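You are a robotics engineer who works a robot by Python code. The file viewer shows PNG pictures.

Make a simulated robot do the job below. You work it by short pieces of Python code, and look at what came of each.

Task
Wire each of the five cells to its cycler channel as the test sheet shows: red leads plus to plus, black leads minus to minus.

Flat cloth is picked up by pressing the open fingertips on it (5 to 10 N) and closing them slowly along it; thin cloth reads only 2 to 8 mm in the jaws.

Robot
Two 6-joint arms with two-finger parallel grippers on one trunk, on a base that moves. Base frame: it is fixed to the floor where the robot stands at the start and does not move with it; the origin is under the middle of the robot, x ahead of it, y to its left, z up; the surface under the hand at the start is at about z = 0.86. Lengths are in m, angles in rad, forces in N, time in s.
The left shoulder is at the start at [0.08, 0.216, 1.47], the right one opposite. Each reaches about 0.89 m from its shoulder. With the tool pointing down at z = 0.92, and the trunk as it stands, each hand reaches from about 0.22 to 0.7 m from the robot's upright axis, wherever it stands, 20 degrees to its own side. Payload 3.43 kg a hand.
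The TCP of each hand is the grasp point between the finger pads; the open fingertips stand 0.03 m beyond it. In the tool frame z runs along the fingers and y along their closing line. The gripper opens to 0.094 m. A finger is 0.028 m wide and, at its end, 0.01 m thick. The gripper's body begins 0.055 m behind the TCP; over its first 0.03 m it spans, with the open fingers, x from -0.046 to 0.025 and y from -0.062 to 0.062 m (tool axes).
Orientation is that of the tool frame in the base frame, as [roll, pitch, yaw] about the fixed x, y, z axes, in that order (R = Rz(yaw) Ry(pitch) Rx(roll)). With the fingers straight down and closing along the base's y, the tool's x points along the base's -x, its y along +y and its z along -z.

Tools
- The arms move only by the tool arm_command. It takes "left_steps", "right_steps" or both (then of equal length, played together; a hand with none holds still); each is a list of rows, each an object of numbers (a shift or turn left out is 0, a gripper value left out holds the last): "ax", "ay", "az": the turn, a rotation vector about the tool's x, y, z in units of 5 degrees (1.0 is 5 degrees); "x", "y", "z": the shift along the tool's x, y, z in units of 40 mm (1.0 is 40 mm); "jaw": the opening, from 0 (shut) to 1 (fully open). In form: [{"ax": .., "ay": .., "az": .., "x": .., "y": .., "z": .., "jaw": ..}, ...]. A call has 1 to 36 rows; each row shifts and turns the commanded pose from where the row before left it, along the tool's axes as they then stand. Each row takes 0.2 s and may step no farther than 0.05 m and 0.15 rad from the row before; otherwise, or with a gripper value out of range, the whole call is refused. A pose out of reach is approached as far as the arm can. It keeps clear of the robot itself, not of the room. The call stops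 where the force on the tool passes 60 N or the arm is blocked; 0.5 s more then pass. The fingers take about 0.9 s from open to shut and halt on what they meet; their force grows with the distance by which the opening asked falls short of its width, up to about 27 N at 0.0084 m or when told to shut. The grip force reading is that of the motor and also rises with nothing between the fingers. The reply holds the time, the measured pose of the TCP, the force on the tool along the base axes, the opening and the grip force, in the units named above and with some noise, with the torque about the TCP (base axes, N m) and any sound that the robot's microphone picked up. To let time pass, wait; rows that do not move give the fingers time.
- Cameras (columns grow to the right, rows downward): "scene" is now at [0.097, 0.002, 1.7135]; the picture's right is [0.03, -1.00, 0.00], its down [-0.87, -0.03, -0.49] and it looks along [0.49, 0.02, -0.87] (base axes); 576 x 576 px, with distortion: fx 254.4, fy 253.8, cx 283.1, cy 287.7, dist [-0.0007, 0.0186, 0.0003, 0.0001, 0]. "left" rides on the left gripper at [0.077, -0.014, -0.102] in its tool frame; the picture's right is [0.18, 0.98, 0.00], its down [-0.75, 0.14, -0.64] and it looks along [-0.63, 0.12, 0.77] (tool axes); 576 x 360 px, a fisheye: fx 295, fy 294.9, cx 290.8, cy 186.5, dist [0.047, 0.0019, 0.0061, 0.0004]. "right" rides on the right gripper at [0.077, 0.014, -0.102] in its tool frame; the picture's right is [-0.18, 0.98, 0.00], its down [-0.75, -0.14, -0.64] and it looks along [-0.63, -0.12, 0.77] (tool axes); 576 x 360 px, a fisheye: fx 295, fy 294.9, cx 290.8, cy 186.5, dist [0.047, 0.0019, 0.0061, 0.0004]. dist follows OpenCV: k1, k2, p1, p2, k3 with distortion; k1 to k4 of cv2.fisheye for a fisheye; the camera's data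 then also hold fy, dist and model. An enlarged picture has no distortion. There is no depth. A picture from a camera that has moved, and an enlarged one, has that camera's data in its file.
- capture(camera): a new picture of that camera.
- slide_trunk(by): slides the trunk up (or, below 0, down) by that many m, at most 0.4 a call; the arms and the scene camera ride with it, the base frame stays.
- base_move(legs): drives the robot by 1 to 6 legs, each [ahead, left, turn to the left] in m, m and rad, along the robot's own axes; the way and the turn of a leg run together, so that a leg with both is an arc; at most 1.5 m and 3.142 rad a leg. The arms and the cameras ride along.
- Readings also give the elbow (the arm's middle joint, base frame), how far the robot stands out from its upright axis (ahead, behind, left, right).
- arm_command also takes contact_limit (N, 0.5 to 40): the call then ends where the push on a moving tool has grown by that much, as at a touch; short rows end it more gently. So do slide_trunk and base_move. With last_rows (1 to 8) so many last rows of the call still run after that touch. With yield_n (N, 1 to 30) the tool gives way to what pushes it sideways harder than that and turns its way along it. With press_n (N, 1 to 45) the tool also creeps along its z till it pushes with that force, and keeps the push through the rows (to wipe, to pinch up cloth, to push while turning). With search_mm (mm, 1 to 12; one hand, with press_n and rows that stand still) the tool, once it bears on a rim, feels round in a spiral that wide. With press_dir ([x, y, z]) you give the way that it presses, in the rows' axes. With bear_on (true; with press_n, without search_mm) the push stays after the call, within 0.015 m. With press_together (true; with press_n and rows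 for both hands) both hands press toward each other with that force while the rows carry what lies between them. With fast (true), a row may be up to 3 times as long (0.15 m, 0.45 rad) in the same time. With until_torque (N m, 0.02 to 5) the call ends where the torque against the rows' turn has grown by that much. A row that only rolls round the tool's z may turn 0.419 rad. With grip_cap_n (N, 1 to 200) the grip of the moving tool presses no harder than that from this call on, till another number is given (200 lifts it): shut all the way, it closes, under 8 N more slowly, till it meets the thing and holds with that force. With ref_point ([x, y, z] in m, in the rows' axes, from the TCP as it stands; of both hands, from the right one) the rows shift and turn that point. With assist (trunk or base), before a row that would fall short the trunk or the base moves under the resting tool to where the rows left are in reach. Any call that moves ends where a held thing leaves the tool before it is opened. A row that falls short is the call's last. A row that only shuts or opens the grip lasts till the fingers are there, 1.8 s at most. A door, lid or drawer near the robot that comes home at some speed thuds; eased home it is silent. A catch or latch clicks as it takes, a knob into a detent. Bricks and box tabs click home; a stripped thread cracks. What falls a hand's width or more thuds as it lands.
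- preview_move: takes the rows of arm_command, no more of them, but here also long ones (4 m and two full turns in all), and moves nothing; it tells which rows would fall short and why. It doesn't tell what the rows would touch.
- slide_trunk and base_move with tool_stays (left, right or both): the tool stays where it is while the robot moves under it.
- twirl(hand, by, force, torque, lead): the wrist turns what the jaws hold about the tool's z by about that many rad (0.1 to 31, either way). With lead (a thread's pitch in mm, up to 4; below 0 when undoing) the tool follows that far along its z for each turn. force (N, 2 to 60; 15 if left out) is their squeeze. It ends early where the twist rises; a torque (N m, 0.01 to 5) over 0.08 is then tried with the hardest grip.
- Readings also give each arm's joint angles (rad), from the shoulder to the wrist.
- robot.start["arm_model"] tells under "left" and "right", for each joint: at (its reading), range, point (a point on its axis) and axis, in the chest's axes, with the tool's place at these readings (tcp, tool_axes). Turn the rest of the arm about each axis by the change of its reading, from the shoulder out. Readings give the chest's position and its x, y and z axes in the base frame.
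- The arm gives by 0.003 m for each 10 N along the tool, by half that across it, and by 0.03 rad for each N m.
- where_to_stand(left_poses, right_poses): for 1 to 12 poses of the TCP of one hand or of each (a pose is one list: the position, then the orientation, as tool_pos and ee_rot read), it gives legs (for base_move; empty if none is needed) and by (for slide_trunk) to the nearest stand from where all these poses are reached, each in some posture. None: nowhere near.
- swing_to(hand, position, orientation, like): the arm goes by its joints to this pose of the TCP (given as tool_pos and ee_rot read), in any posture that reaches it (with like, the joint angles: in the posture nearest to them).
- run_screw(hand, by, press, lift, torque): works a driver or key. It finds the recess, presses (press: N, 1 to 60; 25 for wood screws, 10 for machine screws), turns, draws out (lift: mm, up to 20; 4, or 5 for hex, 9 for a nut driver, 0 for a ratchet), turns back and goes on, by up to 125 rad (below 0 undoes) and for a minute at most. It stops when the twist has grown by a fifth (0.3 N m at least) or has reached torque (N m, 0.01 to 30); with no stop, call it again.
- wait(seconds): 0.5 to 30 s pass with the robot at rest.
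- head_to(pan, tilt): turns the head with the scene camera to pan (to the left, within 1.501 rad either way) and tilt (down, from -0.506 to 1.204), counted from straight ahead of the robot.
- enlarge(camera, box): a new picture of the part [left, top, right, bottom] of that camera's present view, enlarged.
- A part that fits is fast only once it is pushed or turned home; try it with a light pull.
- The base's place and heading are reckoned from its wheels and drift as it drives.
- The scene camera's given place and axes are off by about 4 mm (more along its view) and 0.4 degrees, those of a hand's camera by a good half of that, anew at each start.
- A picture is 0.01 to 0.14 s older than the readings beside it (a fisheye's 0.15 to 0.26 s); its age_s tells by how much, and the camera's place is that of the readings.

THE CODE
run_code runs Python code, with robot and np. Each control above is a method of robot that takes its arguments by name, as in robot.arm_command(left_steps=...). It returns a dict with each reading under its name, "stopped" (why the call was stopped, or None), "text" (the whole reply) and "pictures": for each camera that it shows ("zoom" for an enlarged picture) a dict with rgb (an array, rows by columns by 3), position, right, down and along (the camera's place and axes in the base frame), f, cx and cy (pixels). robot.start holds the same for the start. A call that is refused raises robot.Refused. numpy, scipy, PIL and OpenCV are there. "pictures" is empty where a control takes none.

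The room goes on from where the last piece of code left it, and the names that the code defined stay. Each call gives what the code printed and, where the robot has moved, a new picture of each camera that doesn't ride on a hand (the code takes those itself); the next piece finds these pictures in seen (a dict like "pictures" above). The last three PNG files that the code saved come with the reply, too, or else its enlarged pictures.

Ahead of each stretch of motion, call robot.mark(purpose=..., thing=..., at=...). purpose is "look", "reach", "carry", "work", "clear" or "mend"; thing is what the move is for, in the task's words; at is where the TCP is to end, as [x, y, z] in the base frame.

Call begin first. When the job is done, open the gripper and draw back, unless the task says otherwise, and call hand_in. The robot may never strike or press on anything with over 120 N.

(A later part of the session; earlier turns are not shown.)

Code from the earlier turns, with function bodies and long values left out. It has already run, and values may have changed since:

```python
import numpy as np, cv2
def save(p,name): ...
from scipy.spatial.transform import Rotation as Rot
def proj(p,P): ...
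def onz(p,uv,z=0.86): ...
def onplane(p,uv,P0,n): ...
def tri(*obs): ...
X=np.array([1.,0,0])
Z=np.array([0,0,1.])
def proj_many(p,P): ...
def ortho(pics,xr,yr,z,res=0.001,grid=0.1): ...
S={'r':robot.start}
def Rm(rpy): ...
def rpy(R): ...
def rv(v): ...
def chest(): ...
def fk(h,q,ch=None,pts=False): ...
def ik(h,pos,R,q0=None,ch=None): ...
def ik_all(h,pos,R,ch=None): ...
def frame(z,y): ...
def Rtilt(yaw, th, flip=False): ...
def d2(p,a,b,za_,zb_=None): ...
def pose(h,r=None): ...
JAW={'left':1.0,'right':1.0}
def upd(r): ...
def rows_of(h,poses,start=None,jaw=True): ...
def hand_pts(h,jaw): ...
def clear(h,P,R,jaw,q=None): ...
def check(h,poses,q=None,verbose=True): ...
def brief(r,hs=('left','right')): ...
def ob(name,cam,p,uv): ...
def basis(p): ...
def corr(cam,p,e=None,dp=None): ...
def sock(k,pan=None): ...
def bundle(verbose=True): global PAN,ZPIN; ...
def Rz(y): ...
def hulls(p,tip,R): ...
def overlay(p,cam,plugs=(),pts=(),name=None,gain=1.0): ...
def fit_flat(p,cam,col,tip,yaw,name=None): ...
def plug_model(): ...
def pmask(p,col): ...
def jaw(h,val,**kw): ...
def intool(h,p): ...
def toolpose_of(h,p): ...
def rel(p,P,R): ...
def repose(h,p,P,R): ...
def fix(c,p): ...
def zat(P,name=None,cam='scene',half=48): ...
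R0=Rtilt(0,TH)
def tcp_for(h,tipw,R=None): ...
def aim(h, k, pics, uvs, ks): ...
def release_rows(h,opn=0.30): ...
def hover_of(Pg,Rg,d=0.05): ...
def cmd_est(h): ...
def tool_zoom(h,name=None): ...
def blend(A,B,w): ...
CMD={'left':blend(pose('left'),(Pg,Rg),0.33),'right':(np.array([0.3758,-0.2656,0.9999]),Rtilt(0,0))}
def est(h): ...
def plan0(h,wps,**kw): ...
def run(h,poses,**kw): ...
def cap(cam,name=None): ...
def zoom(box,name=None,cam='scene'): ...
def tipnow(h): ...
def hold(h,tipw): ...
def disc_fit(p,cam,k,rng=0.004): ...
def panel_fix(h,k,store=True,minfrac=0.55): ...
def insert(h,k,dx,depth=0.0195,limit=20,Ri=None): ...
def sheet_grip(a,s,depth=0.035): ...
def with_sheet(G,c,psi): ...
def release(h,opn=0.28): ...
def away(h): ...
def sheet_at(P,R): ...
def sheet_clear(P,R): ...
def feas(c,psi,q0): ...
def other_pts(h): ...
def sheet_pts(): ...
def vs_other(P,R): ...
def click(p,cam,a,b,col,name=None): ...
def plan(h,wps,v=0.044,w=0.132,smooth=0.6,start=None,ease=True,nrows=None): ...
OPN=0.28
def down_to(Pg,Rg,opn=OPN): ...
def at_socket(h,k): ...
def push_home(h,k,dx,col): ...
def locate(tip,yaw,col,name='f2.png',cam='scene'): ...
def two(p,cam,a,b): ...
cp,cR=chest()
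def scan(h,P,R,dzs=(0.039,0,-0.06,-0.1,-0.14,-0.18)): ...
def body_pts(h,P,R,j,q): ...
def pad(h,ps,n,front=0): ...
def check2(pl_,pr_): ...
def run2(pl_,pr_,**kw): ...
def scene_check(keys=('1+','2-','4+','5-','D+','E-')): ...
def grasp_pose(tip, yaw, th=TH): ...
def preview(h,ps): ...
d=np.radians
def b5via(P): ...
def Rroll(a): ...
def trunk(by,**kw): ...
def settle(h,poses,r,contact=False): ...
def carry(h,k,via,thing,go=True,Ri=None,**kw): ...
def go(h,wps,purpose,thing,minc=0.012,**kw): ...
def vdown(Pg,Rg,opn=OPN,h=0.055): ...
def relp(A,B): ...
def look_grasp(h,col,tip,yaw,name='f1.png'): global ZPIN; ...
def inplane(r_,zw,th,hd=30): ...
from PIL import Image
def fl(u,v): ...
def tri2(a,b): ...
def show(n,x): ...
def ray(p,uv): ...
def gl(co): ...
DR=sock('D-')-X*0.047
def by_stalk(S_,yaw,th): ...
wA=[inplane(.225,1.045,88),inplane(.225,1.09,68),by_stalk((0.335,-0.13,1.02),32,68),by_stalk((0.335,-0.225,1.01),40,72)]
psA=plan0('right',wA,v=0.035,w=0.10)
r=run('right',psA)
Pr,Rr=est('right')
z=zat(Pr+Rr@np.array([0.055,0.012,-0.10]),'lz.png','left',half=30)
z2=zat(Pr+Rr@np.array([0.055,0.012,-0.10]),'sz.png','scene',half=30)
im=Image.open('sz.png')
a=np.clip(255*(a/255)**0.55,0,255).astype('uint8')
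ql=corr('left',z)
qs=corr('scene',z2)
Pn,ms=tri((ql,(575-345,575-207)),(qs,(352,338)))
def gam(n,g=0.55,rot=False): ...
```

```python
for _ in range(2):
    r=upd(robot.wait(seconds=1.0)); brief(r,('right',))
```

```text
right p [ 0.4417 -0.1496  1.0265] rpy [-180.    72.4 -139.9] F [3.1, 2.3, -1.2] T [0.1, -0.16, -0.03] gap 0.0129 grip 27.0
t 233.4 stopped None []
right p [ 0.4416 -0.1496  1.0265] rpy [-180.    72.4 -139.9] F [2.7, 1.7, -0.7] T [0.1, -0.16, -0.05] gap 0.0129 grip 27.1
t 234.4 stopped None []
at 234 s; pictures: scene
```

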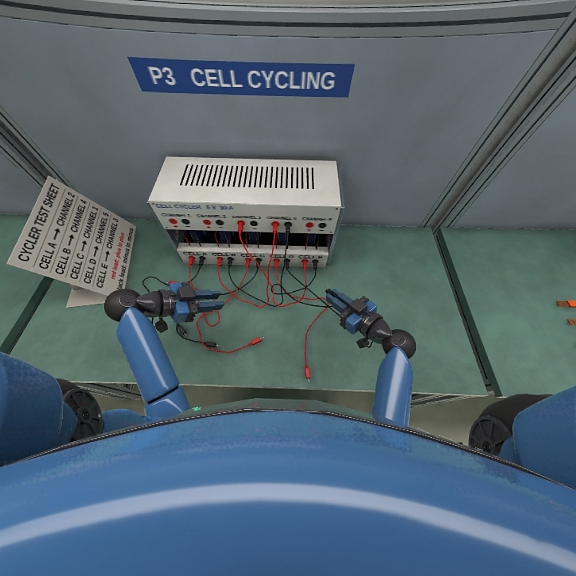

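```python
ST=np.array([0.050,0.009,-0.123])
Pc,Rc=pose('right'); CMD['right']=(Pc-np.array([2.7,1.7,-0.7])*0.0003,Rtilt(d(40),d(72.2))); S0=CMD['right'][0]+CMD['right'][1]@ST; u_=(S0-DR)/np.linalg.norm(S0-DR); print(S0,u_)
wC=[by_stalk(S0+u_*0.016*t,40+55*t,72.2+10*t) for t in np.linspace(0,1,9)[1:]]
psC=[(p_,R_,0) for p_,R_ in wC]; check('right',psC); preview('right',psC)
r=run('right',psC,contact_limit=4)
cap('right','r.png')
Pr,Rr=est('right'); z=zat(Pr+Rr@np.array([0.06,0.014,-0.07]),'lz.png','left',half=70); gam('lz.png',0.7,True)
z2=zoom([240,230,390,380],'sz.png','scene')
```

```text
[ 0.3336 -0.2283  1.0167] [-0.743  -0.5979  0.3007]
right 8 rows; ik err 0.0034 dq 0.14 {'table': (0.101, 0), 'cycler': (0.208, 0), 'sheet': (0.703, 4)} q [ 0.35 -0.23  0.    1.89  1.46 -2.01 -1.54]
every row is in reach
right p [ 0.3353 -0.1058  1.0502] rpy [-175.6   81.9  -85.6] F [4.4, 2.6, -1.8] T [0.23, -0.12, 0.37] gap 0.0129 grip 27.4
t 240.2 stopped stopped in row 8 (right hand): the force on the tool changed by as much as was asked; the commanded pose now lies on the row's line, as far along as the tool got ["right joints allow a turn about the tool's z of: [4.538, -1.396]", "stopped in row 8 (right hand): the force on the tool changed by as much as was asked; the commanded pose now lies on the row's line, as far along as the tool got"]
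  err mm [15.9  3.1 -4.2] deg [-0.27 -0.64 -5.  ]
at 241 s; pictures: scene, r.png, lz.png, sz.png
```

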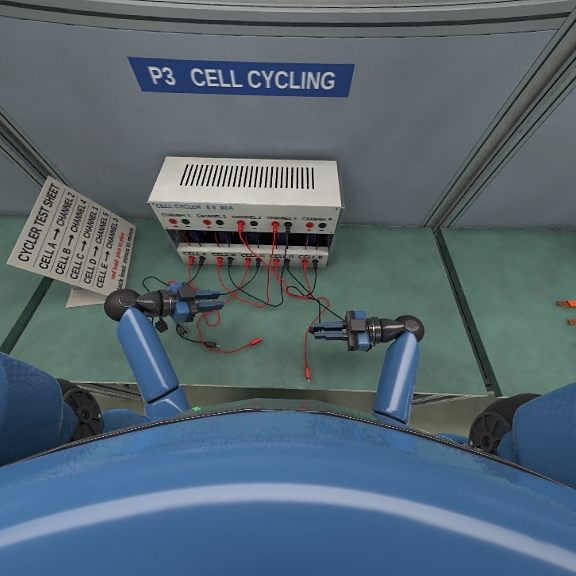

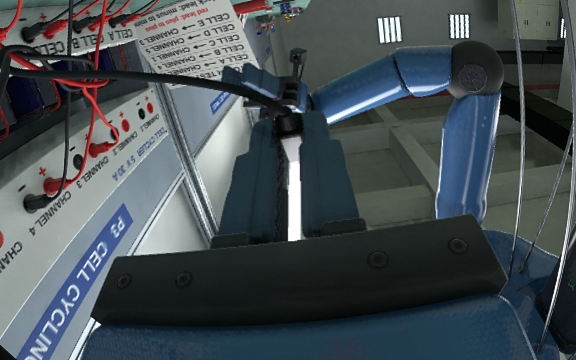

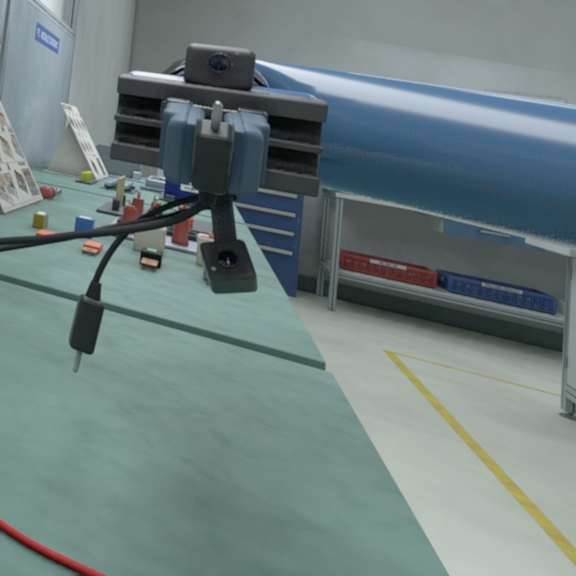

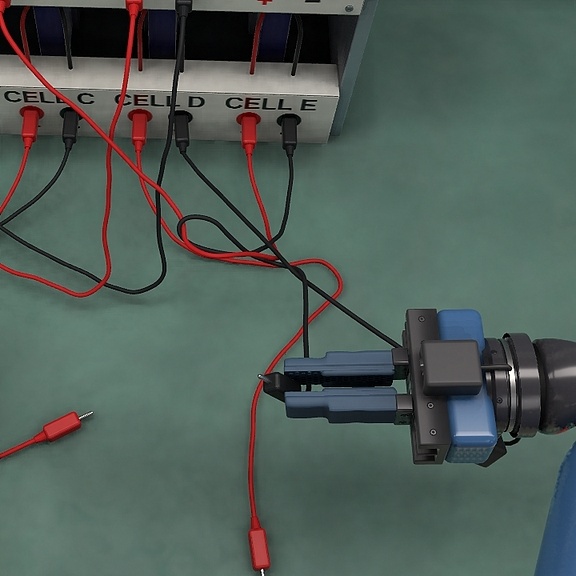

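```python
Pc,Rc=pose('right'); F_=np.array(S['r']['right_force']); CMD['right']=(Pc-F_*0.0003,Rc); S0=CMD['right'][0]+Rc@ST; print(S0,np.linalg.norm(S0-DR))
def on_arc(dist,az,z): hz=np.sqrt(dist**2-(z-DR[2])**2); return np.array([DR[0]-hz*np.cos(d(az)),DR[1]-hz*np.sin(d(az)),z])
d0=np.linalg.norm(S0-DR); az0=np.degrees(np.arctan2(DR[1]-S0[1],DR[0]-S0[0]))
wD=[by_stalk(on_arc(d0+0.032*t**1.5,az0+(52-az0)*t,S0[2]+(1.0-S0[2])*t),90-38*t,82-8*t) for t in np.linspace(0,1,9)[1:]]
psD=[(p_,R_,0) for p_,R_ in wD]; check('right',psD); preview('right',psD)
r=run('right',psD,contact_limit=4)
cap('right','r.png')
Pr,Rr=est('right'); z=zat(Pr+Rr@np.array([0.06,0.014,-0.07]),'lz.png','left',half=60); gam('lz.png',0.7,True)
z2=zoom([250,230,410,390],'sz.png','scene'); print(np.linalg.norm(Pr+Rr@ST-DR))
```

```text
[ 0.3253 -0.2354  1.0185] 0.3962757418031099
right 8 rows; ik err 0.0000 dq 0.06 {'table': (0.084, 7), 'cycler': (0.193, 7), 'sheet': (0.712, 0)} q [ 0.59 -0.15  0.    1.78  1.29 -1.52 -1.49]
every row is in reach
right p [ 0.4511 -0.2295  1.0144] rpy [ 179.9   73.3 -129.2] F [2.8, 3.4, -0.7] T [0.15, -0.12, 0.01] gap 0.0129 grip 26.9
t 249.0 stopped None ["right joints allow a turn about the tool's z of: [4.363, -1.396]"]
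  err mm [-0.7 -1.8  0.2] deg [-0.54  0.48 -1.06]
0.43048098416840436
at 250 s; pictures: scene, r.png, lz.png, sz.png
```

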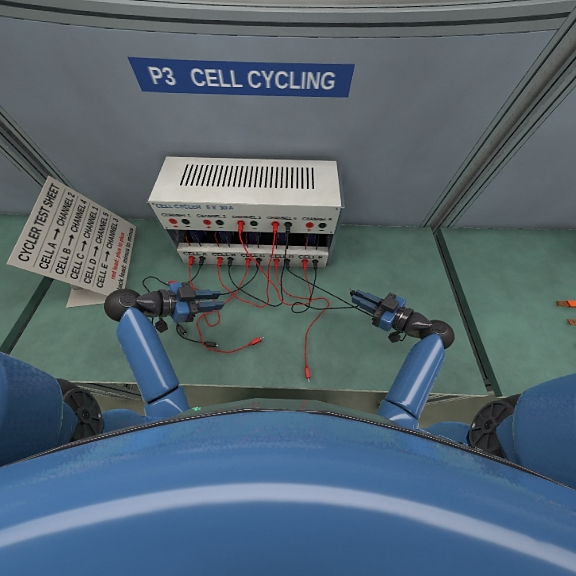

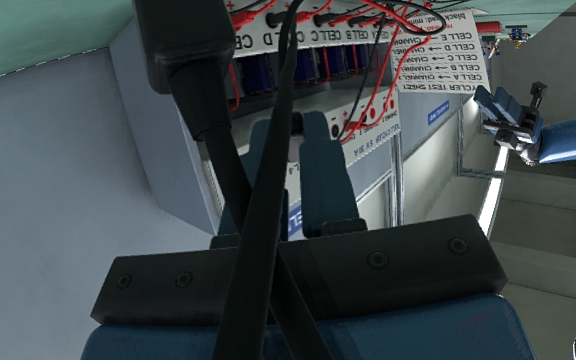

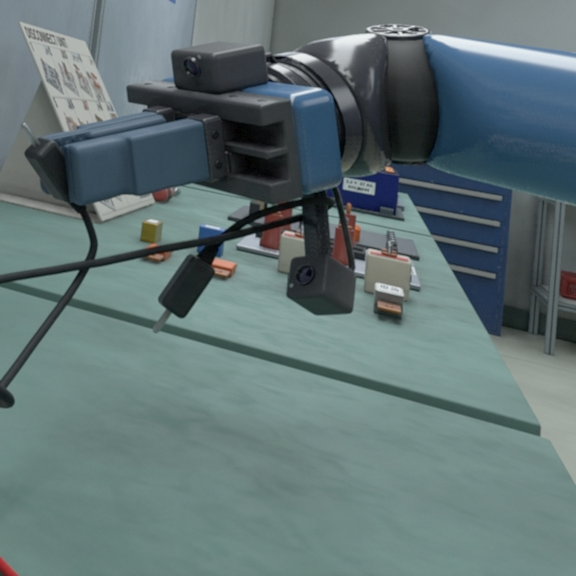

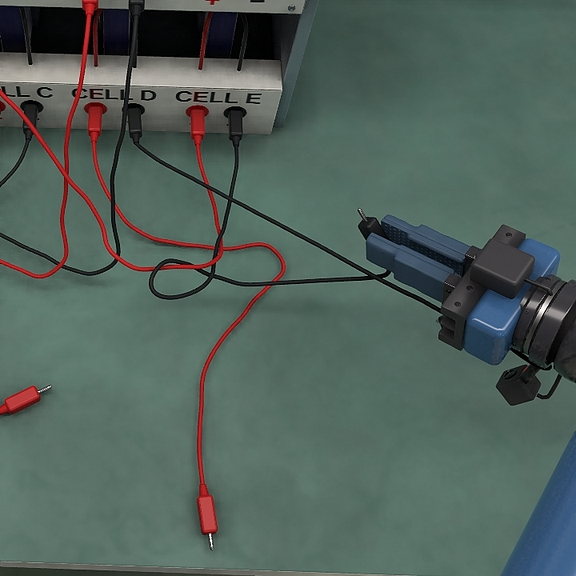

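```python
CMD['right']=(pose('right')[0]-np.array(S['r']['right_force'])*0.0003,pose('right')[1])
S0=CMD['right'][0]+CMD['right'][1]@ST; d0=np.linalg.norm(S0-DR)
wE=[by_stalk(on_arc(d0+0.085*t,52+5*t,S0[2]+(0.975-S0[2])*t),51+2*t,73.5) for t in np.linspace(0,1,9)[1:]]
psE=[(p_,R_,0) for p_,R_ in wE]; check('right',psE); preview('right',psE)
r=run('right',psE,contact_limit=4)
cap('right','r.png')
Pr,Rr=est('right'); z=zat(Pr+Rr@np.array([0.08,0.014,-0.07]),'lz.png','left',half=60); gam('lz.png',0.7,True)
z2=zoom([260,230,440,410],'sz.png','scene'); print(np.linalg.norm(Pr+Rr@ST-DR))
```

```text
right 8 rows; ik err 0.0000 dq 0.04 {'table': (0.059, 7), 'cycler': (0.201, 0), 'sheet': (0.816, 0)} q [ 0.86 -0.    0.    1.55  1.27 -1.77 -1.65]
every row is in reach
right p [ 0.4292 -0.326   0.9885] rpy [ 179.7   73.1 -127.3] F [-0.6, -0.2, 0.0] T [0.03, 0.02, -0.02] gap 0.0129 grip 27.2
t 256.1 stopped None ["right joints allow a turn about the tool's z of: [4.538, -1.222]"]
  err mm [1.1 0.7 0.5] deg [-0.27  0.3  -0.  ]
0.5162680022156386
at 256 s; pictures: scene, r.png, lz.png, sz.png
```

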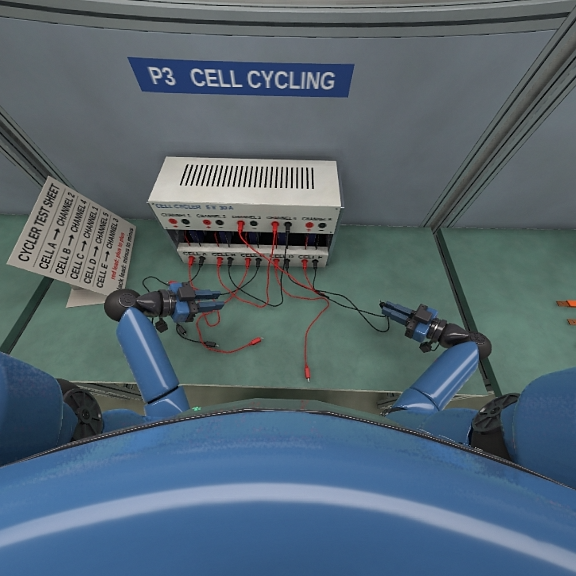

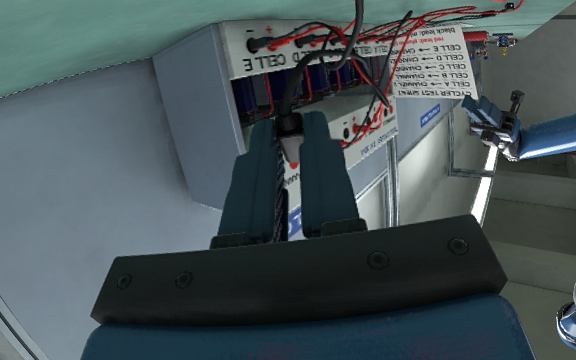

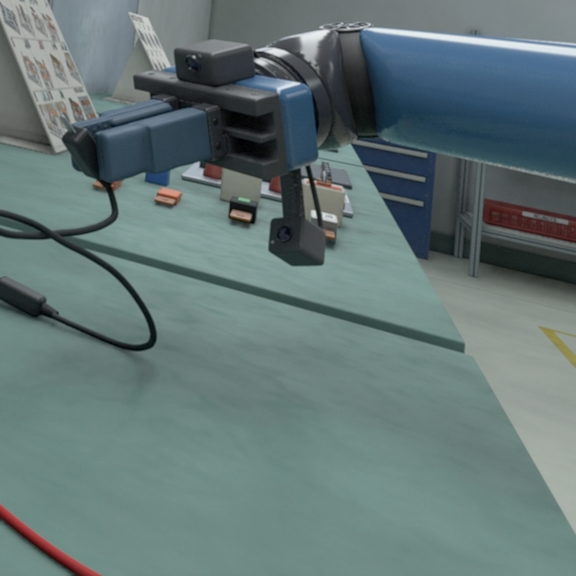

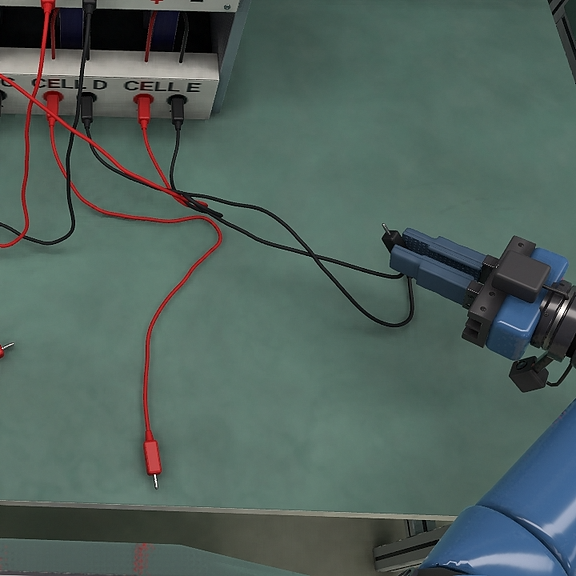

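```python
za=zoom([295,268,345,318],'a.png'); gam('a.png',0.7)
zb=zoom([255,205,345,295],'b.png'); gam('b.png',0.7)
zc=zat(np.array([0.52,-0.13,0.91]),'c.png','left',half=70); gam('c.png',0.7,True)
```

```text
at 256 s; pictures: a.png, b.png, c.png
```

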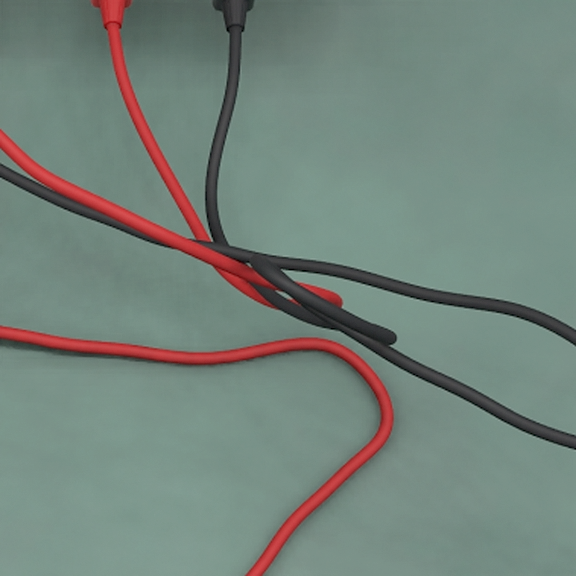

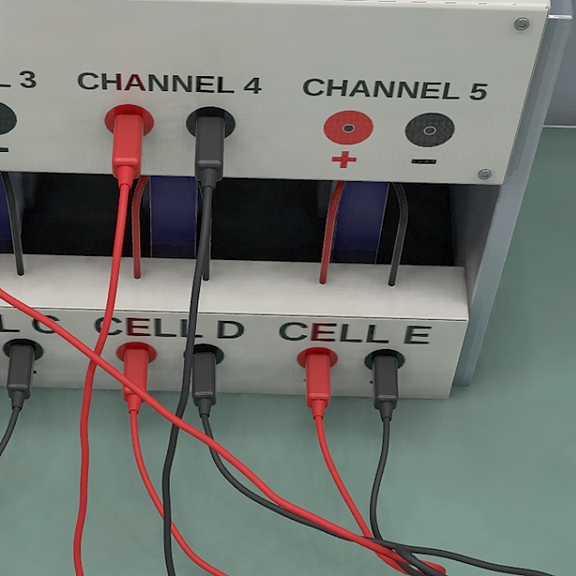

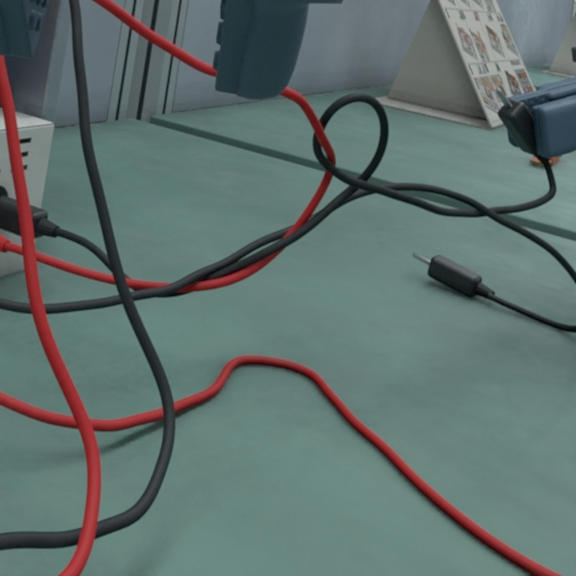

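```python
CMD['right']=(pose('right')[0]*0.5+CMD['right'][0]*0.5,CMD['right'][1])
via=[(np.array([0.44,-0.27,1.06]),Rtilt(d(42),d(58))),(np.array([0.47,-0.12,1.125]),Rtilt(d(20),d(40))),(np.array([0.525,0.06,1.145]),Rtilt(d(3),d(31)))]
pre=tcp_for('right',sock('3-')-X*0.012,R0); print(pre)
ps=plan0('right',via+[(pre-X*0.018+Z*0.002,R0,None,0.8),(pre,R0,None,0.45)],v=0.036); check('right',ps)
OW,OR=other_pts('left')
for p_,R_,j_ in ps: print(p_.round(3),(p_+R_@np.array([0.085,0.014,-0.11])).round(3))
```

```text
[0.6099 0.1099 1.1227]
right 18 rows; ik err 0.0000 dq 0.24 {'table': (0.079, 0), 'cycler': (0.03, 17), 'sheet': (0.513, 16)} q [-0.65  0.62  0.    1.45 -0.31 -1.64  0.56]
[ 0.431 -0.315  1.002] [ 0.337 -0.409  0.959]
[ 0.435 -0.294  1.029] [ 0.332 -0.383  0.999]
[ 0.44  -0.27   1.054] [ 0.328 -0.353  1.038]
[ 0.446 -0.242  1.072] [ 0.327 -0.317  1.066]
[ 0.452 -0.21   1.086] [ 0.328 -0.275  1.09 ]
[ 0.458 -0.18   1.099] [ 0.33  -0.234  1.112]
[ 0.465 -0.147  1.113] [ 0.334 -0.19   1.135]
[ 0.472 -0.116  1.124] [ 0.339 -0.149  1.153]
[ 0.482 -0.082  1.129] [ 0.348 -0.107  1.163]
[ 0.492 -0.05   1.133] [ 0.358 -0.067  1.171]
[ 0.502 -0.016  1.137] [ 0.369 -0.025  1.179]
[0.512 0.017 1.14 ] [0.38  0.014 1.186]
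[0.524 0.049 1.143] [0.393 0.053 1.192]
[0.541 0.071 1.14 ] [0.411 0.079 1.191]
[0.563 0.088 1.134] [0.433 0.099 1.185]
[0.583 0.102 1.128] [0.454 0.115 1.18 ]
[0.602 0.109 1.124] [0.473 0.123 1.177]
[0.61  0.11  1.123] [0.481 0.124 1.175]
at 256 s; pictures: none, as the robot has not moved
```

```python
m=check2([(CMD['left'][0],CMD['left'][1],JAW['left'])]*len(ps),ps)
if m>0.03:
    dx=carry('right','3-',via,"cell E's black lead plug to channel 3 minus",v=0.036)
    z2=zoom([230,205,410,385],'sz.png','scene')
```

```text
arm to arm min 0.109 at 15
right 18 rows; ik err 0.0000 dq 0.24 {'table': (0.079, 0), 'cycler': (0.03, 17), 'sheet': (0.513, 16)} q [-0.65  0.62  0.    1.45 -0.31 -1.64  0.56]
every row is in reach
right p [0.6107 0.1106 1.1198] rpy [-179.3   29.7 -179.5] F [-0.3, 0.1, -0.2] T [-0.01, 0.04, -0.01] gap 0.0129 grip 27.0
t 260.2 stopped None ["right joints allow a turn about the tool's z of: [2.443, -3.491]"]
  err mm [ 0.8  0.7 -2.9] deg [-0.58  0.32  0.22]
   2+ [1.26 2.44] seen 1.00
   2- [1.09 2.29] seen 1.00
   3+ [0.84 2.02] seen 0.74
   3- [0.54 1.97] seen 0.38
   4+ [0.39 1.6 ] seen 0.72
   4- [0.16 1.39] seen 0.75
   5+ [0.15 1.19] seen 1.00
  tool is off by mm [ 0.6  -0.76 -2.2 ]
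  tip-sock mm [-11.   -0.4  -4.1]
at 260 s; pictures: scene, h1.png, h2.png, sz.png
```

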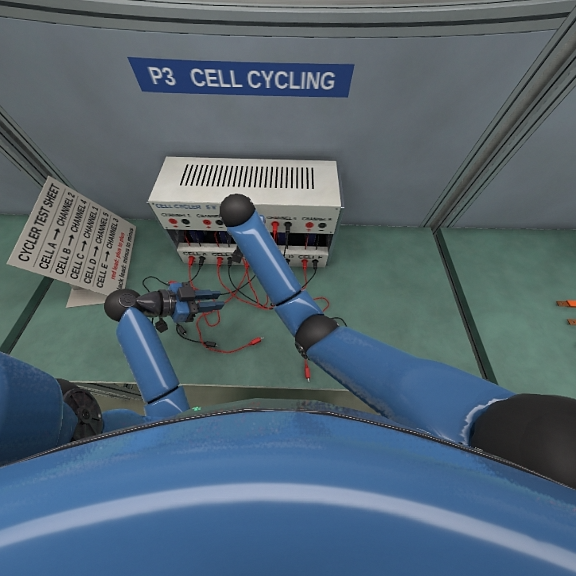

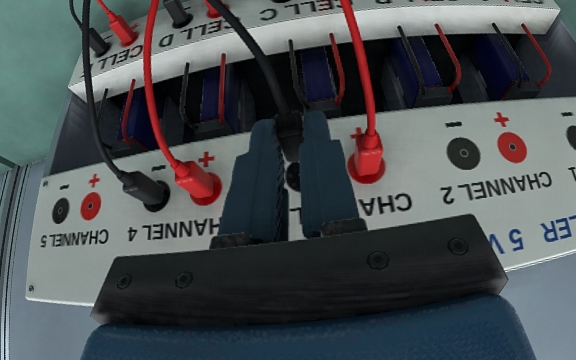

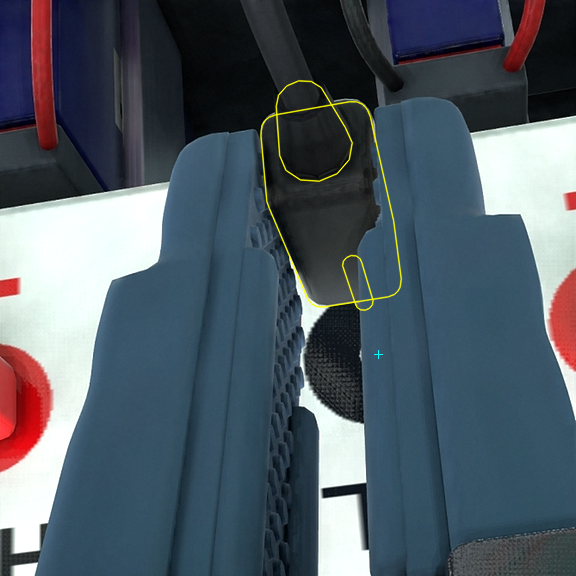

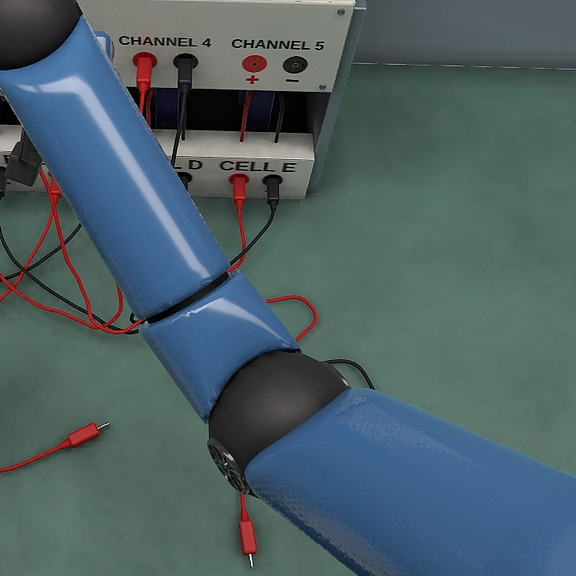

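```python
dx=np.array([0.6,-0.72,-2.0])*1e-3
ok=push_home('right','3-',dx,'black')
```

```text
right p [0.6365 0.1101 1.1238] rpy [-179.2   29.  -179.6] F [-11.8, -1.3, -0.5] T [-0.08, 0.27, -0.07] gap 0.0129 grip 27.7
t 262.1 stopped None ["right joints allow a turn about the tool's z of: [2.443, -3.491]", 'heard: snap']
  err mm [-5.1 -0.4 -2.1] deg [-0.54  0.93 -0.  ]
  tip-sock mm [14.1 -0.1  0.3]
released: F [-0.4, 0.4, -0.4] gap 0.0261 off [-0.5 -0.3 -3. ] []
at 263 s; pictures: scene, h3.png
```

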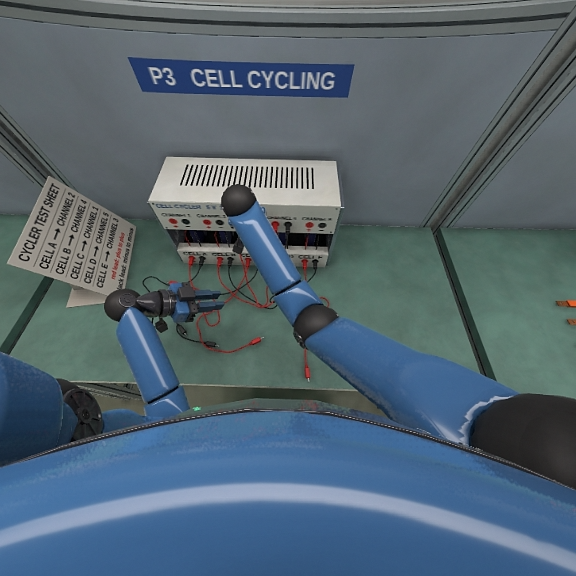

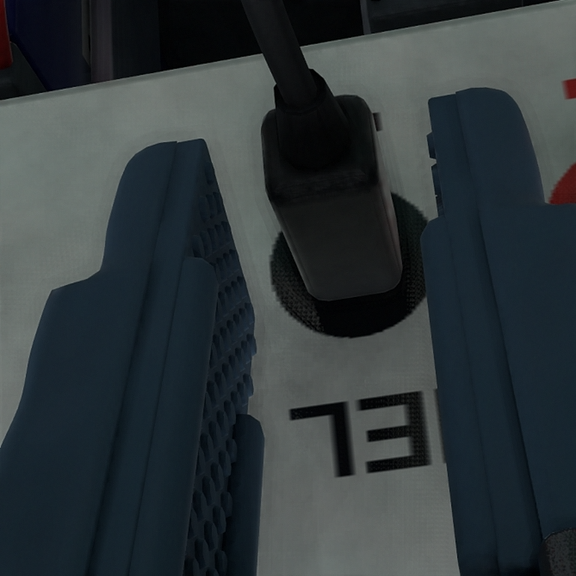

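```python
zc=zat(np.array([0.48,-0.2,0.88]),'c.png','left',half=60); gam('c.png',0.7,False)
zd=zat(np.array([0.52,0.0,0.92]),'d.png','left',half=110); gam('d.png',0.7,True)
```

```text
at 263 s; pictures: c.png, d.png
```

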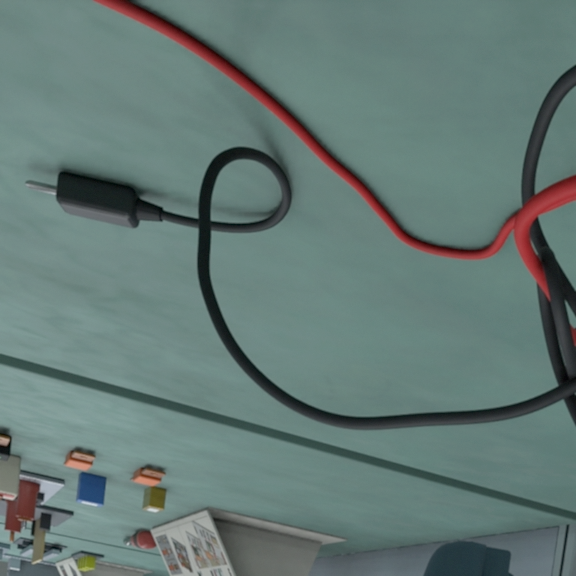

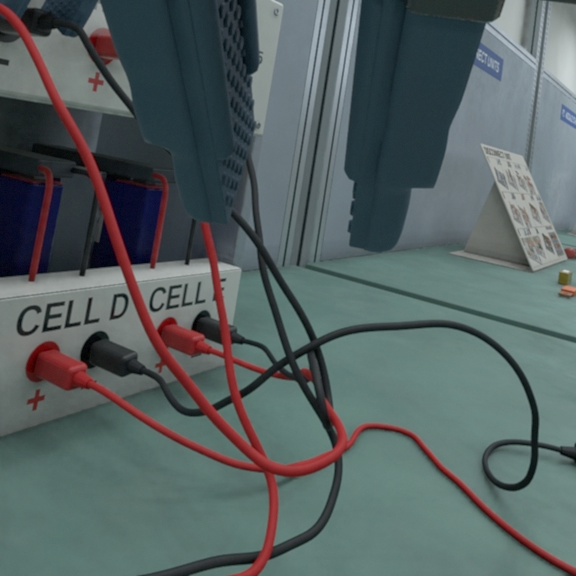

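```python
tB,yB=click(zc,'left',(27,184),(163,214),'black','f2.png'); print(tB,np.degrees(yB))
ze=zoom([300,290,380,370],'e.png'); gam('e.png',0.8)
for th in (30,20): 
    Pg,Rg=grasp_pose(tB,yB,d(th)); print(th,Pg,scan('right',Pg,Rg,(0.039,0.01,-0.02,-0.06)))
print(S['r']['chest position'],cp)
```

```text
fit left tip [ 0.3597 -0.224   0.8674] yaw -159.0 score 0.35
[ 0.3597 -0.224   0.8674] -159.032203502441
30 [ 0.4027 -0.2076  0.8946] ['1.18/-1.90/2.9', '1.30/-2.00/2.9', 'x0.022', 'x0.050']
20 [ 0.3994 -0.2088  0.8946] ['1.38/-1.82/2.8', '1.49/-1.91/2.8', '1.59/-2.01/2.8', 'x0.026']
[0.0, -0.0001, 1.4503] [-0.0001  0.0006  1.4696]
at 263 s; pictures: f2.png, e.png
```

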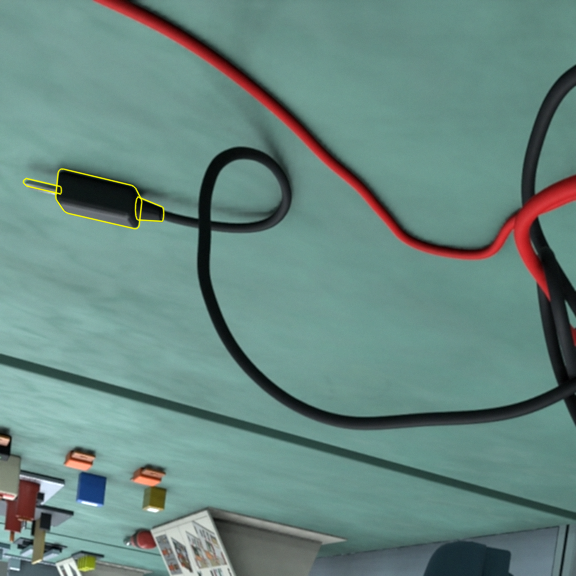

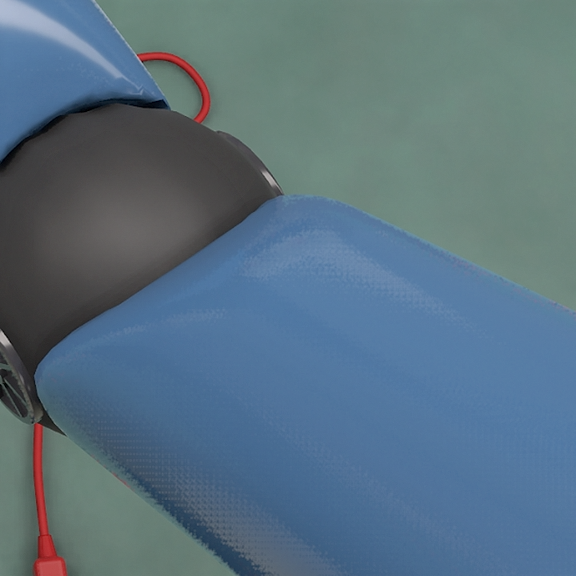

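```python
robot.mark(purpose='clear',thing='plug seated in channel 3 minus',at=(CMD['right'][0]+Z*0.056).tolist())
trunk(0.056)
P,R=CMD['right']
wps=[(P+np.array([-0.05,-0.02,0.01]),Rtilt(d(-8),d(29))),(np.array([0.48,-0.08,1.14]),Rtilt(d(-60),d(20))),(np.array([0.43,-0.22,1.06]),Rtilt(d(-125),d(12)))]
ps=plan0('right',wps); check('right',ps); preview('right',ps)
for p_,R_,j_ in ps: print(p_.round(3),(p_+R_@np.array([0.085,0.014,-0.11])).round(3))
```

```text
left p [0.4104 0.2095 1.1159] rpy [-179.8   56.1  116.1] F [-0.5, -0.7, 0.4] T [-0.01, -0.02, 0.01] gap 0.0258 grip 0.0
right p [0.6347 0.1101 1.1792] rpy [-179.7   29.9 -179.9] F [0.5, -1.6, 0.4] T [0.02, 0.02, -0.01] gap 0.0261 grip 0.0
t 264.3 stopped None []
chest [0.0015, 0.0007, 1.5074] [-0.839, 0.001]
   left off [ 0.1 -0.3  0. ]
   right off [-1.  -0.4 -2.7]
right 18 rows; ik err 0.0348 dq 0.13 {'table': (0.168, 17), 'cycler': (0.023, 0), 'sheet': (0.55, 0)} q [-0.08  0.03  0.    1.97 -0.19 -2.01  2.17]
right hand would fall short: row 6, 7, 8, 9, 11, 14 (row 6: joint 5 at its end (1 is at the shoulder); short by 0.006 m and 0.035 rad; no clear posture reaches the last pose from here; it does with the base -0.141 m ahead and 0.141 to the left; it does with th
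[0.616 0.102 1.185] [0.489 0.123 1.238]
[0.585 0.083 1.187] [0.462 0.119 1.243]
[0.567 0.06  1.182] [0.45 0.11 1.24]
[0.552 0.036 1.175] [0.444 0.1   1.236]
[0.537 0.011 1.167] [0.439 0.088 1.232]
[ 0.522 -0.012  1.16 ] [0.436 0.075 1.227]
[ 0.507 -0.037  1.153] [0.434 0.06  1.223]
[ 0.492 -0.061  1.146] [0.433 0.044 1.218]
[ 0.48  -0.083  1.138] [0.436 0.027 1.212]
[ 0.473 -0.099  1.129] [0.444 0.014 1.205]
[ 0.467 -0.116  1.12 ] [ 0.453 -0.001  1.198]
[ 0.462 -0.132  1.111] [ 0.462 -0.017  1.191]
[ 0.456 -0.148  1.101] [ 0.471 -0.036  1.184]
[ 0.45  -0.164  1.092] [ 0.479 -0.056  1.176]
[ 0.444 -0.18   1.083] [ 0.487 -0.079  1.169]
[ 0.439 -0.196  1.074] [ 0.494 -0.102  1.162]
[ 0.433 -0.212  1.064] [ 0.5   -0.128  1.154]
[ 0.43 -0.22  1.06] [ 0.502 -0.141  1.15 ]
at 264 s; pictures: scene
```

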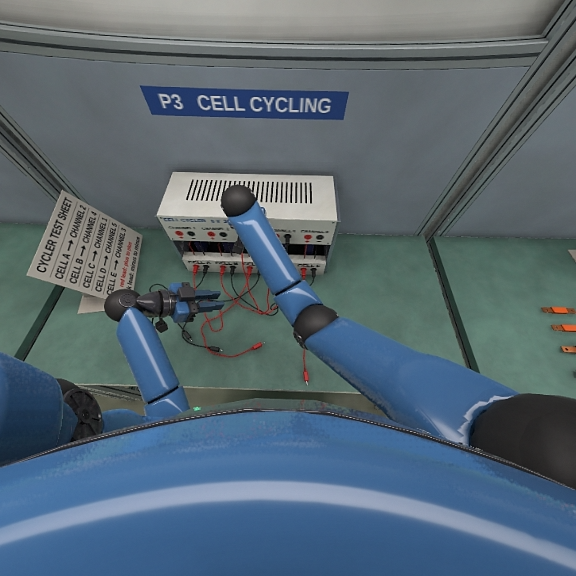

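```python
def Rlean(yaw,ld,la):
    return Rot.from_rotvec(np.array([np.sin(d(ld)),-np.cos(d(ld)),0])*d(la)).as_matrix()@Rtilt(d(yaw),0)
print(np.abs(Rlean(20,20,30)-Rtilt(d(20),d(30))).max())
def qs_of(h,ps,q=None):
    q=np.array(S['r'][h+'_joint angles']) if q is None else q
    for p_,R_,j_ in ps:
        q,e=ik(h,p_,R_,q); print(p_.round(3),'cam',(p_+R_@np.array([0.085,0.014 if h=='right' else -0.014,-0.11])).round(3),'j',q[[0,3,4,5,6]].round(2),'' if e<1e-3 else 'ERR %.3f'%e)
P,R=CMD['right']
wps=[(P+np.array([-0.05,-0.025,0.005]),Rlean(-6,5,30)),(np.array([0.50,-0.10,1.13]),Rlean(-55,15,22)),(np.array([0.44,-0.25,1.04]),Rlean(-115,0,2))]
ps=plan0('right',wps); check('right',ps); preview('right',ps); qs_of('right',ps)
```

```text
1.1102230246251565e-16
right 18 rows; ik err 0.0000 dq 0.17 {'table': (0.149, 17), 'cycler': (0.022, 0), 'sheet': (0.553, 0)} q [ 0.1   0.03  0.    1.97  0.   -1.96  1.91]
every row is in reach
[0.617 0.101 1.183] cam [0.489 0.117 1.236] j [-0.62  1.47 -0.28 -1.65  0.58] 
[0.588 0.08  1.183] cam [0.462 0.102 1.239] j [-0.62  1.64 -0.26 -1.71  0.65] 
[0.571 0.054 1.176] cam [0.449 0.085 1.237] j [-0.58  1.75 -0.23 -1.75  0.74] 
[0.559 0.028 1.169] cam [0.443 0.068 1.235] j [-0.55  1.82 -0.2  -1.78  0.83] 
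[0.547 0.001 1.161] cam [0.437 0.049 1.233] j [-0.5   1.89 -0.17 -1.81  0.92] 
[ 0.535 -0.025  1.153] cam [0.433 0.03  1.231] j [-0.45  1.96 -0.13 -1.83  1.01] 
[ 0.522 -0.052  1.145] cam [0.429 0.009 1.229] j [-0.39  2.02 -0.09 -1.84  1.09] 
[ 0.51  -0.078  1.137] cam [ 0.426 -0.013  1.227] j [-0.33  2.06 -0.04 -1.85  1.17] 
[ 0.5   -0.102  1.128] cam [ 0.426 -0.032  1.224] j [-0.27  2.1  -0.01 -1.86  1.25] 
[ 0.492 -0.12   1.118] cam [ 0.431 -0.045  1.218] j [-0.23  2.1  -0.01 -1.87  1.33] 
[ 0.485 -0.138  1.107] cam [ 0.437 -0.057  1.211] j [-0.2   2.1  -0.02 -1.88  1.42] 
[ 0.478 -0.155  1.097] cam [ 0.444 -0.071  1.204] j [-0.16  2.09 -0.02 -1.9   1.5 ] 
[ 0.471 -0.172  1.087] cam [ 0.452 -0.087  1.196] j [-0.12  2.07 -0.02 -1.91  1.58] 
[ 0.464 -0.189  1.076] cam [ 0.46  -0.104  1.187] j [-0.08  2.06 -0.02 -1.93  1.66] 
[ 0.457 -0.207  1.066] cam [ 0.467 -0.124  1.178] j [-0.03  2.04 -0.01 -1.94  1.73] 
[ 0.45  -0.224  1.056] cam [ 0.475 -0.144  1.168] j [ 0.02  2.01 -0.01 -1.95  1.8 ] 
[ 0.443 -0.242  1.045] cam [ 0.482 -0.167  1.157] j [ 0.07  1.98 -0.   -1.96  1.88] 
[ 0.44 -0.25  1.04] cam [ 0.485 -0.179  1.152] j [ 0.1   1.97  0.   -1.96  1.91]
at 264 s; pictures: scene
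```

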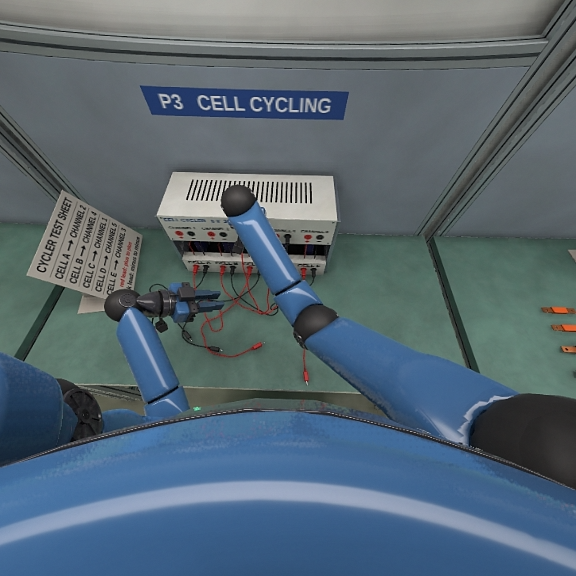

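```python
Pg,Rg=grasp_pose(tB,yB)
robot.mark(purpose='reach',thing="cell D's loose black plug",at=Pg.tolist())
r=run('right',ps)
zs_=zat(np.array([0.47,-0.1,0.9]),'a.png','scene',half=60); gam('a.png',0.75)
zl_=zat(np.array([0.46,-0.12,0.92]),'b.png','left',half=80); gam('b.png',0.75)
cap('right','r.png')
```

```text
right p [ 0.4378 -0.2498  1.0395] rpy [178.2  -0.7  65.1] F [0.3, 0.5, -0.3] T [-0.03, -0.02, 0.01] gap 0.0261 grip 0.1
t 268.8 stopped None ["right joints allow a turn about the tool's z of: [1.047, -4.887]"]
  err mm [-2.2  0.2 -0.5] deg [-0.12  0.12  0.08]
at 269 s; pictures: scene, a.png, b.png, r.png
```

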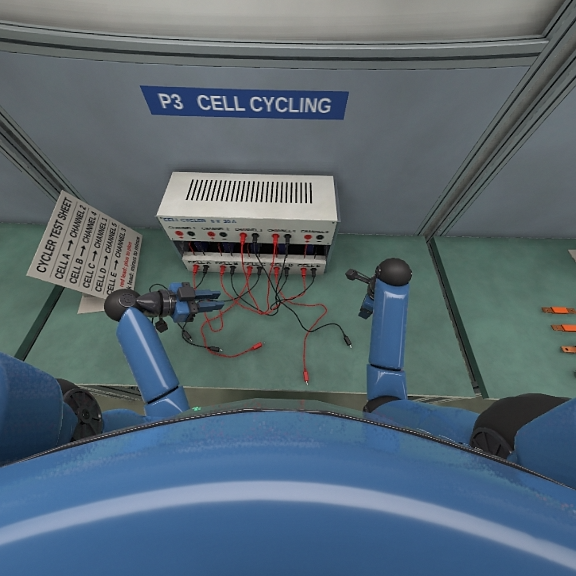

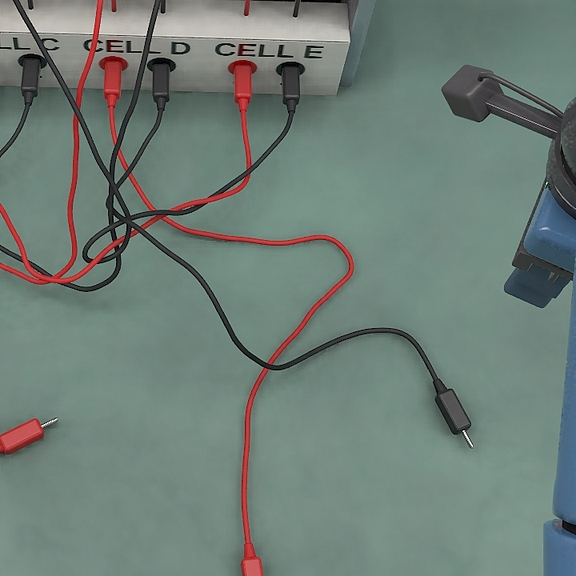

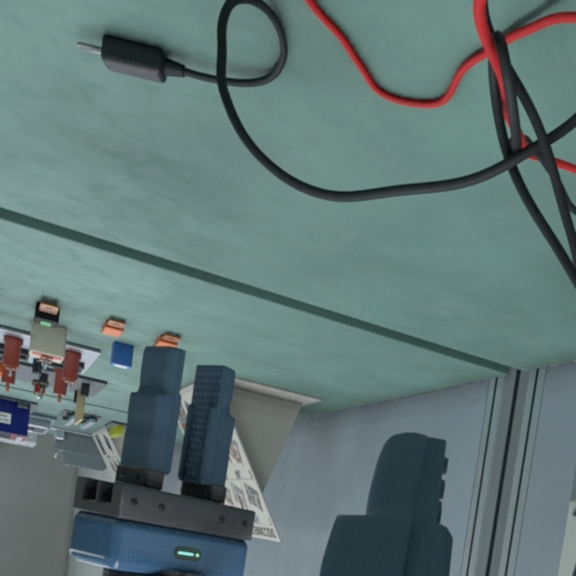

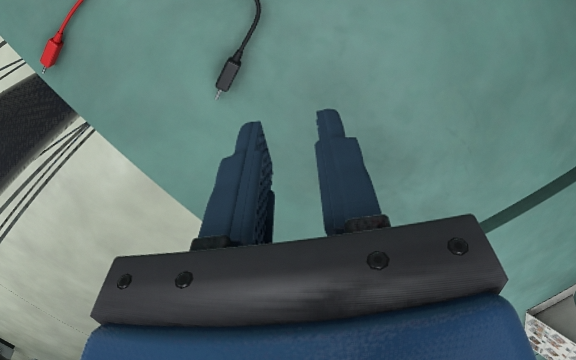

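```python
t1,y1=click(zs_,'scene',(473,447),(437,380),'black','f1.png')
t2,y2=locate(t1,y1,'black','f2.png','right')
tB,yB=(t1+t2)/2,(y1+y2)/2
ql=corr('left',zl_); qs=corr('scene',zs_)
for a_,b_ in [((235,110),(260,365)),((280,175),(228,330)),((340,196),(200,275)),((460,182),(160,245))]: print(tri((ql,a_),(qs,b_)))
Pg,Rg=grasp_pose(tB,yB)
wps=[(Pg+np.array([0.004,-0.008,0.075]),Rtilt(yB+d(10),d(12)),OPN),(Pg+Z*0.03,Rtilt(yB,d(25)),OPN,0.7),(Pg+Z*0.012,Rg,OPN,0.6),(Pg,Rg,OPN,0.35)]
ps=plan0('right',wps); check('right',ps); preview('right',ps); qs_of('right',ps)
```

```text
fit scene tip [ 0.3612 -0.2341  0.8674] yaw -156.4 score 0.33
fit right tip [ 0.3629 -0.2344  0.8674] yaw -156.4 score 0.28
(array([ 0.4054, -0.0737,  0.9328]), [0.009184842615475008, 0.009184842615474939])
(array([ 0.4204, -0.0489,  0.9607]), [0.009699869483621427, 0.009699869483621587])
(array([ 0.448 , -0.0293,  0.9701]), [0.0013976936986445834, 0.0013976936986447217])
(array([0.481 , 0.0002, 0.958 ]), [0.006170854511121463, 0.006170854511121378])
right 11 rows; ik err 0.0000 dq 0.14 {'table': (0.002, 10), 'cycler': (0.115, 10), 'sheet': (0.727, 10)} q [-0.1   0.21  0.    1.2  -0.17 -1.9   2.81]
every row is in reach
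[ 0.436 -0.247  1.032] cam [ 0.487 -0.177  1.142] j [ 0.08  1.95 -0.02 -1.96  1.98] 
[ 0.43  -0.242  1.018] cam [ 0.492 -0.175  1.123] j [ 0.05  1.91 -0.05 -1.95  2.11] 
[ 0.423 -0.236  1.003] cam [ 0.497 -0.174  1.104] j [ 0.02  1.87 -0.08 -1.94  2.25] 
[ 0.416 -0.231  0.988] cam [ 0.501 -0.174  1.084] j [-0.01  1.81 -0.1  -1.94  2.39] 
[ 0.411 -0.226  0.973] cam [ 0.504 -0.176  1.064] j [-0.04  1.75 -0.12 -1.94  2.52] 
[ 0.407 -0.222  0.959] cam [ 0.509 -0.177  1.044] j [-0.05  1.67 -0.13 -1.95  2.61] 
[ 0.406 -0.22   0.946] cam [ 0.515 -0.177  1.022] j [-0.07  1.58 -0.14 -1.96  2.68] 
[ 0.405 -0.217  0.932] cam [ 0.52  -0.178  1.   ] j [-0.08  1.47 -0.15 -1.96  2.75] 
[ 0.404 -0.216  0.917] cam [ 0.525 -0.178  0.977] j [-0.09  1.35 -0.16 -1.95  2.79] 
[ 0.404 -0.216  0.902] cam [ 0.527 -0.177  0.956] j [-0.1   1.24 -0.16 -1.93  2.81] 
[ 0.404 -0.216  0.895] cam [ 0.528 -0.177  0.947] j [-0.1   1.2  -0.17 -1.9   2.81]
at 269 s; pictures: scene, f1.png, f2.png
```

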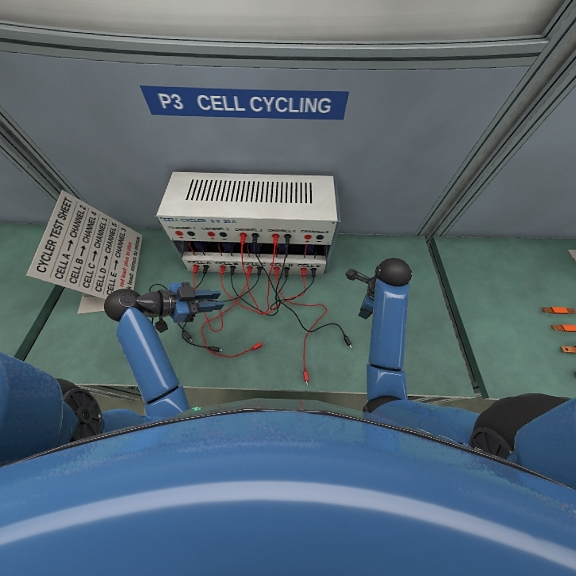

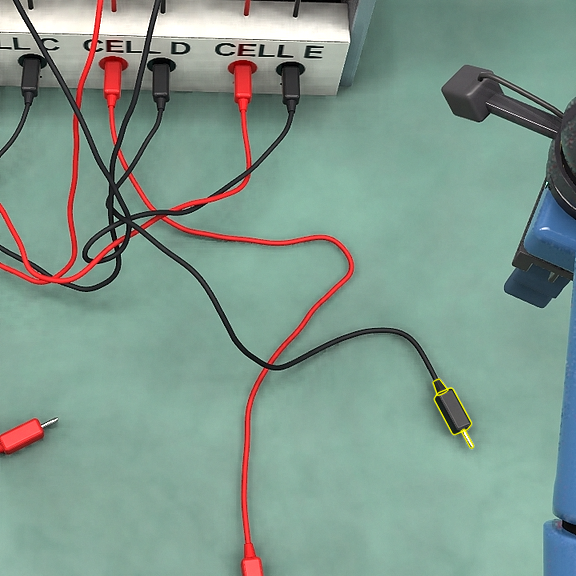

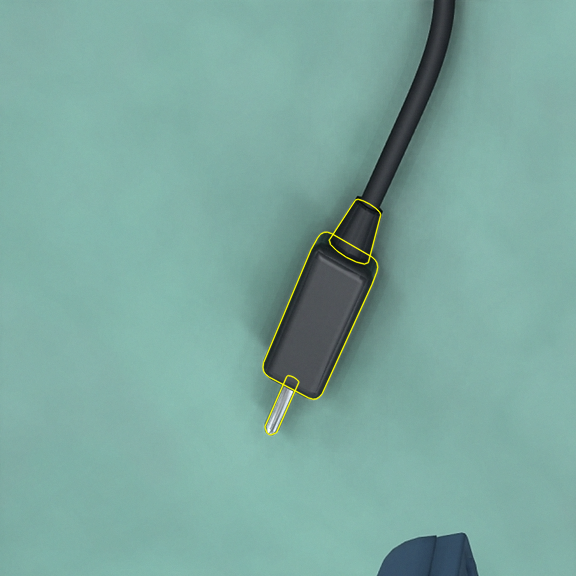

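```python
robot.mark(purpose='reach',thing="cell D's loose black plug",at=Pg.tolist())
r=run('right',ps)
t_,yw=look_grasp('right','black',tB,yB)
```

```text
right p [ 0.4035 -0.2157  0.8957] rpy [179.9  30.1  23.5] F [0.6, -0.5, -0.3] T [-0.03, 0.0, 0.02] gap 0.0261 grip 0.2
t 271.5 stopped None ["right joints allow a turn about the tool's z of: [0.175, -5.76]"]
  err mm [-0.7  0.1  1.1] deg [-0.13  0.09 -0.11]
  dz,score,along [(2, 0.19, 5.7), (1, 0.2, 3.5), (0, 0.22, 1.3), (-1, 0.25, -0.7), (-2, 0.26, -2.8), (-3, 0.26, -5.0), (-4, 0.26, -7.2)]
  dz -1.1 along -0.9 side 0.8 yaw diff -0.1
tip in tool [-0.0258  0.0011  0.0484]
  ahead of TCP 46.6, below 28.9
at 271 s; pictures: scene, f1.png
```

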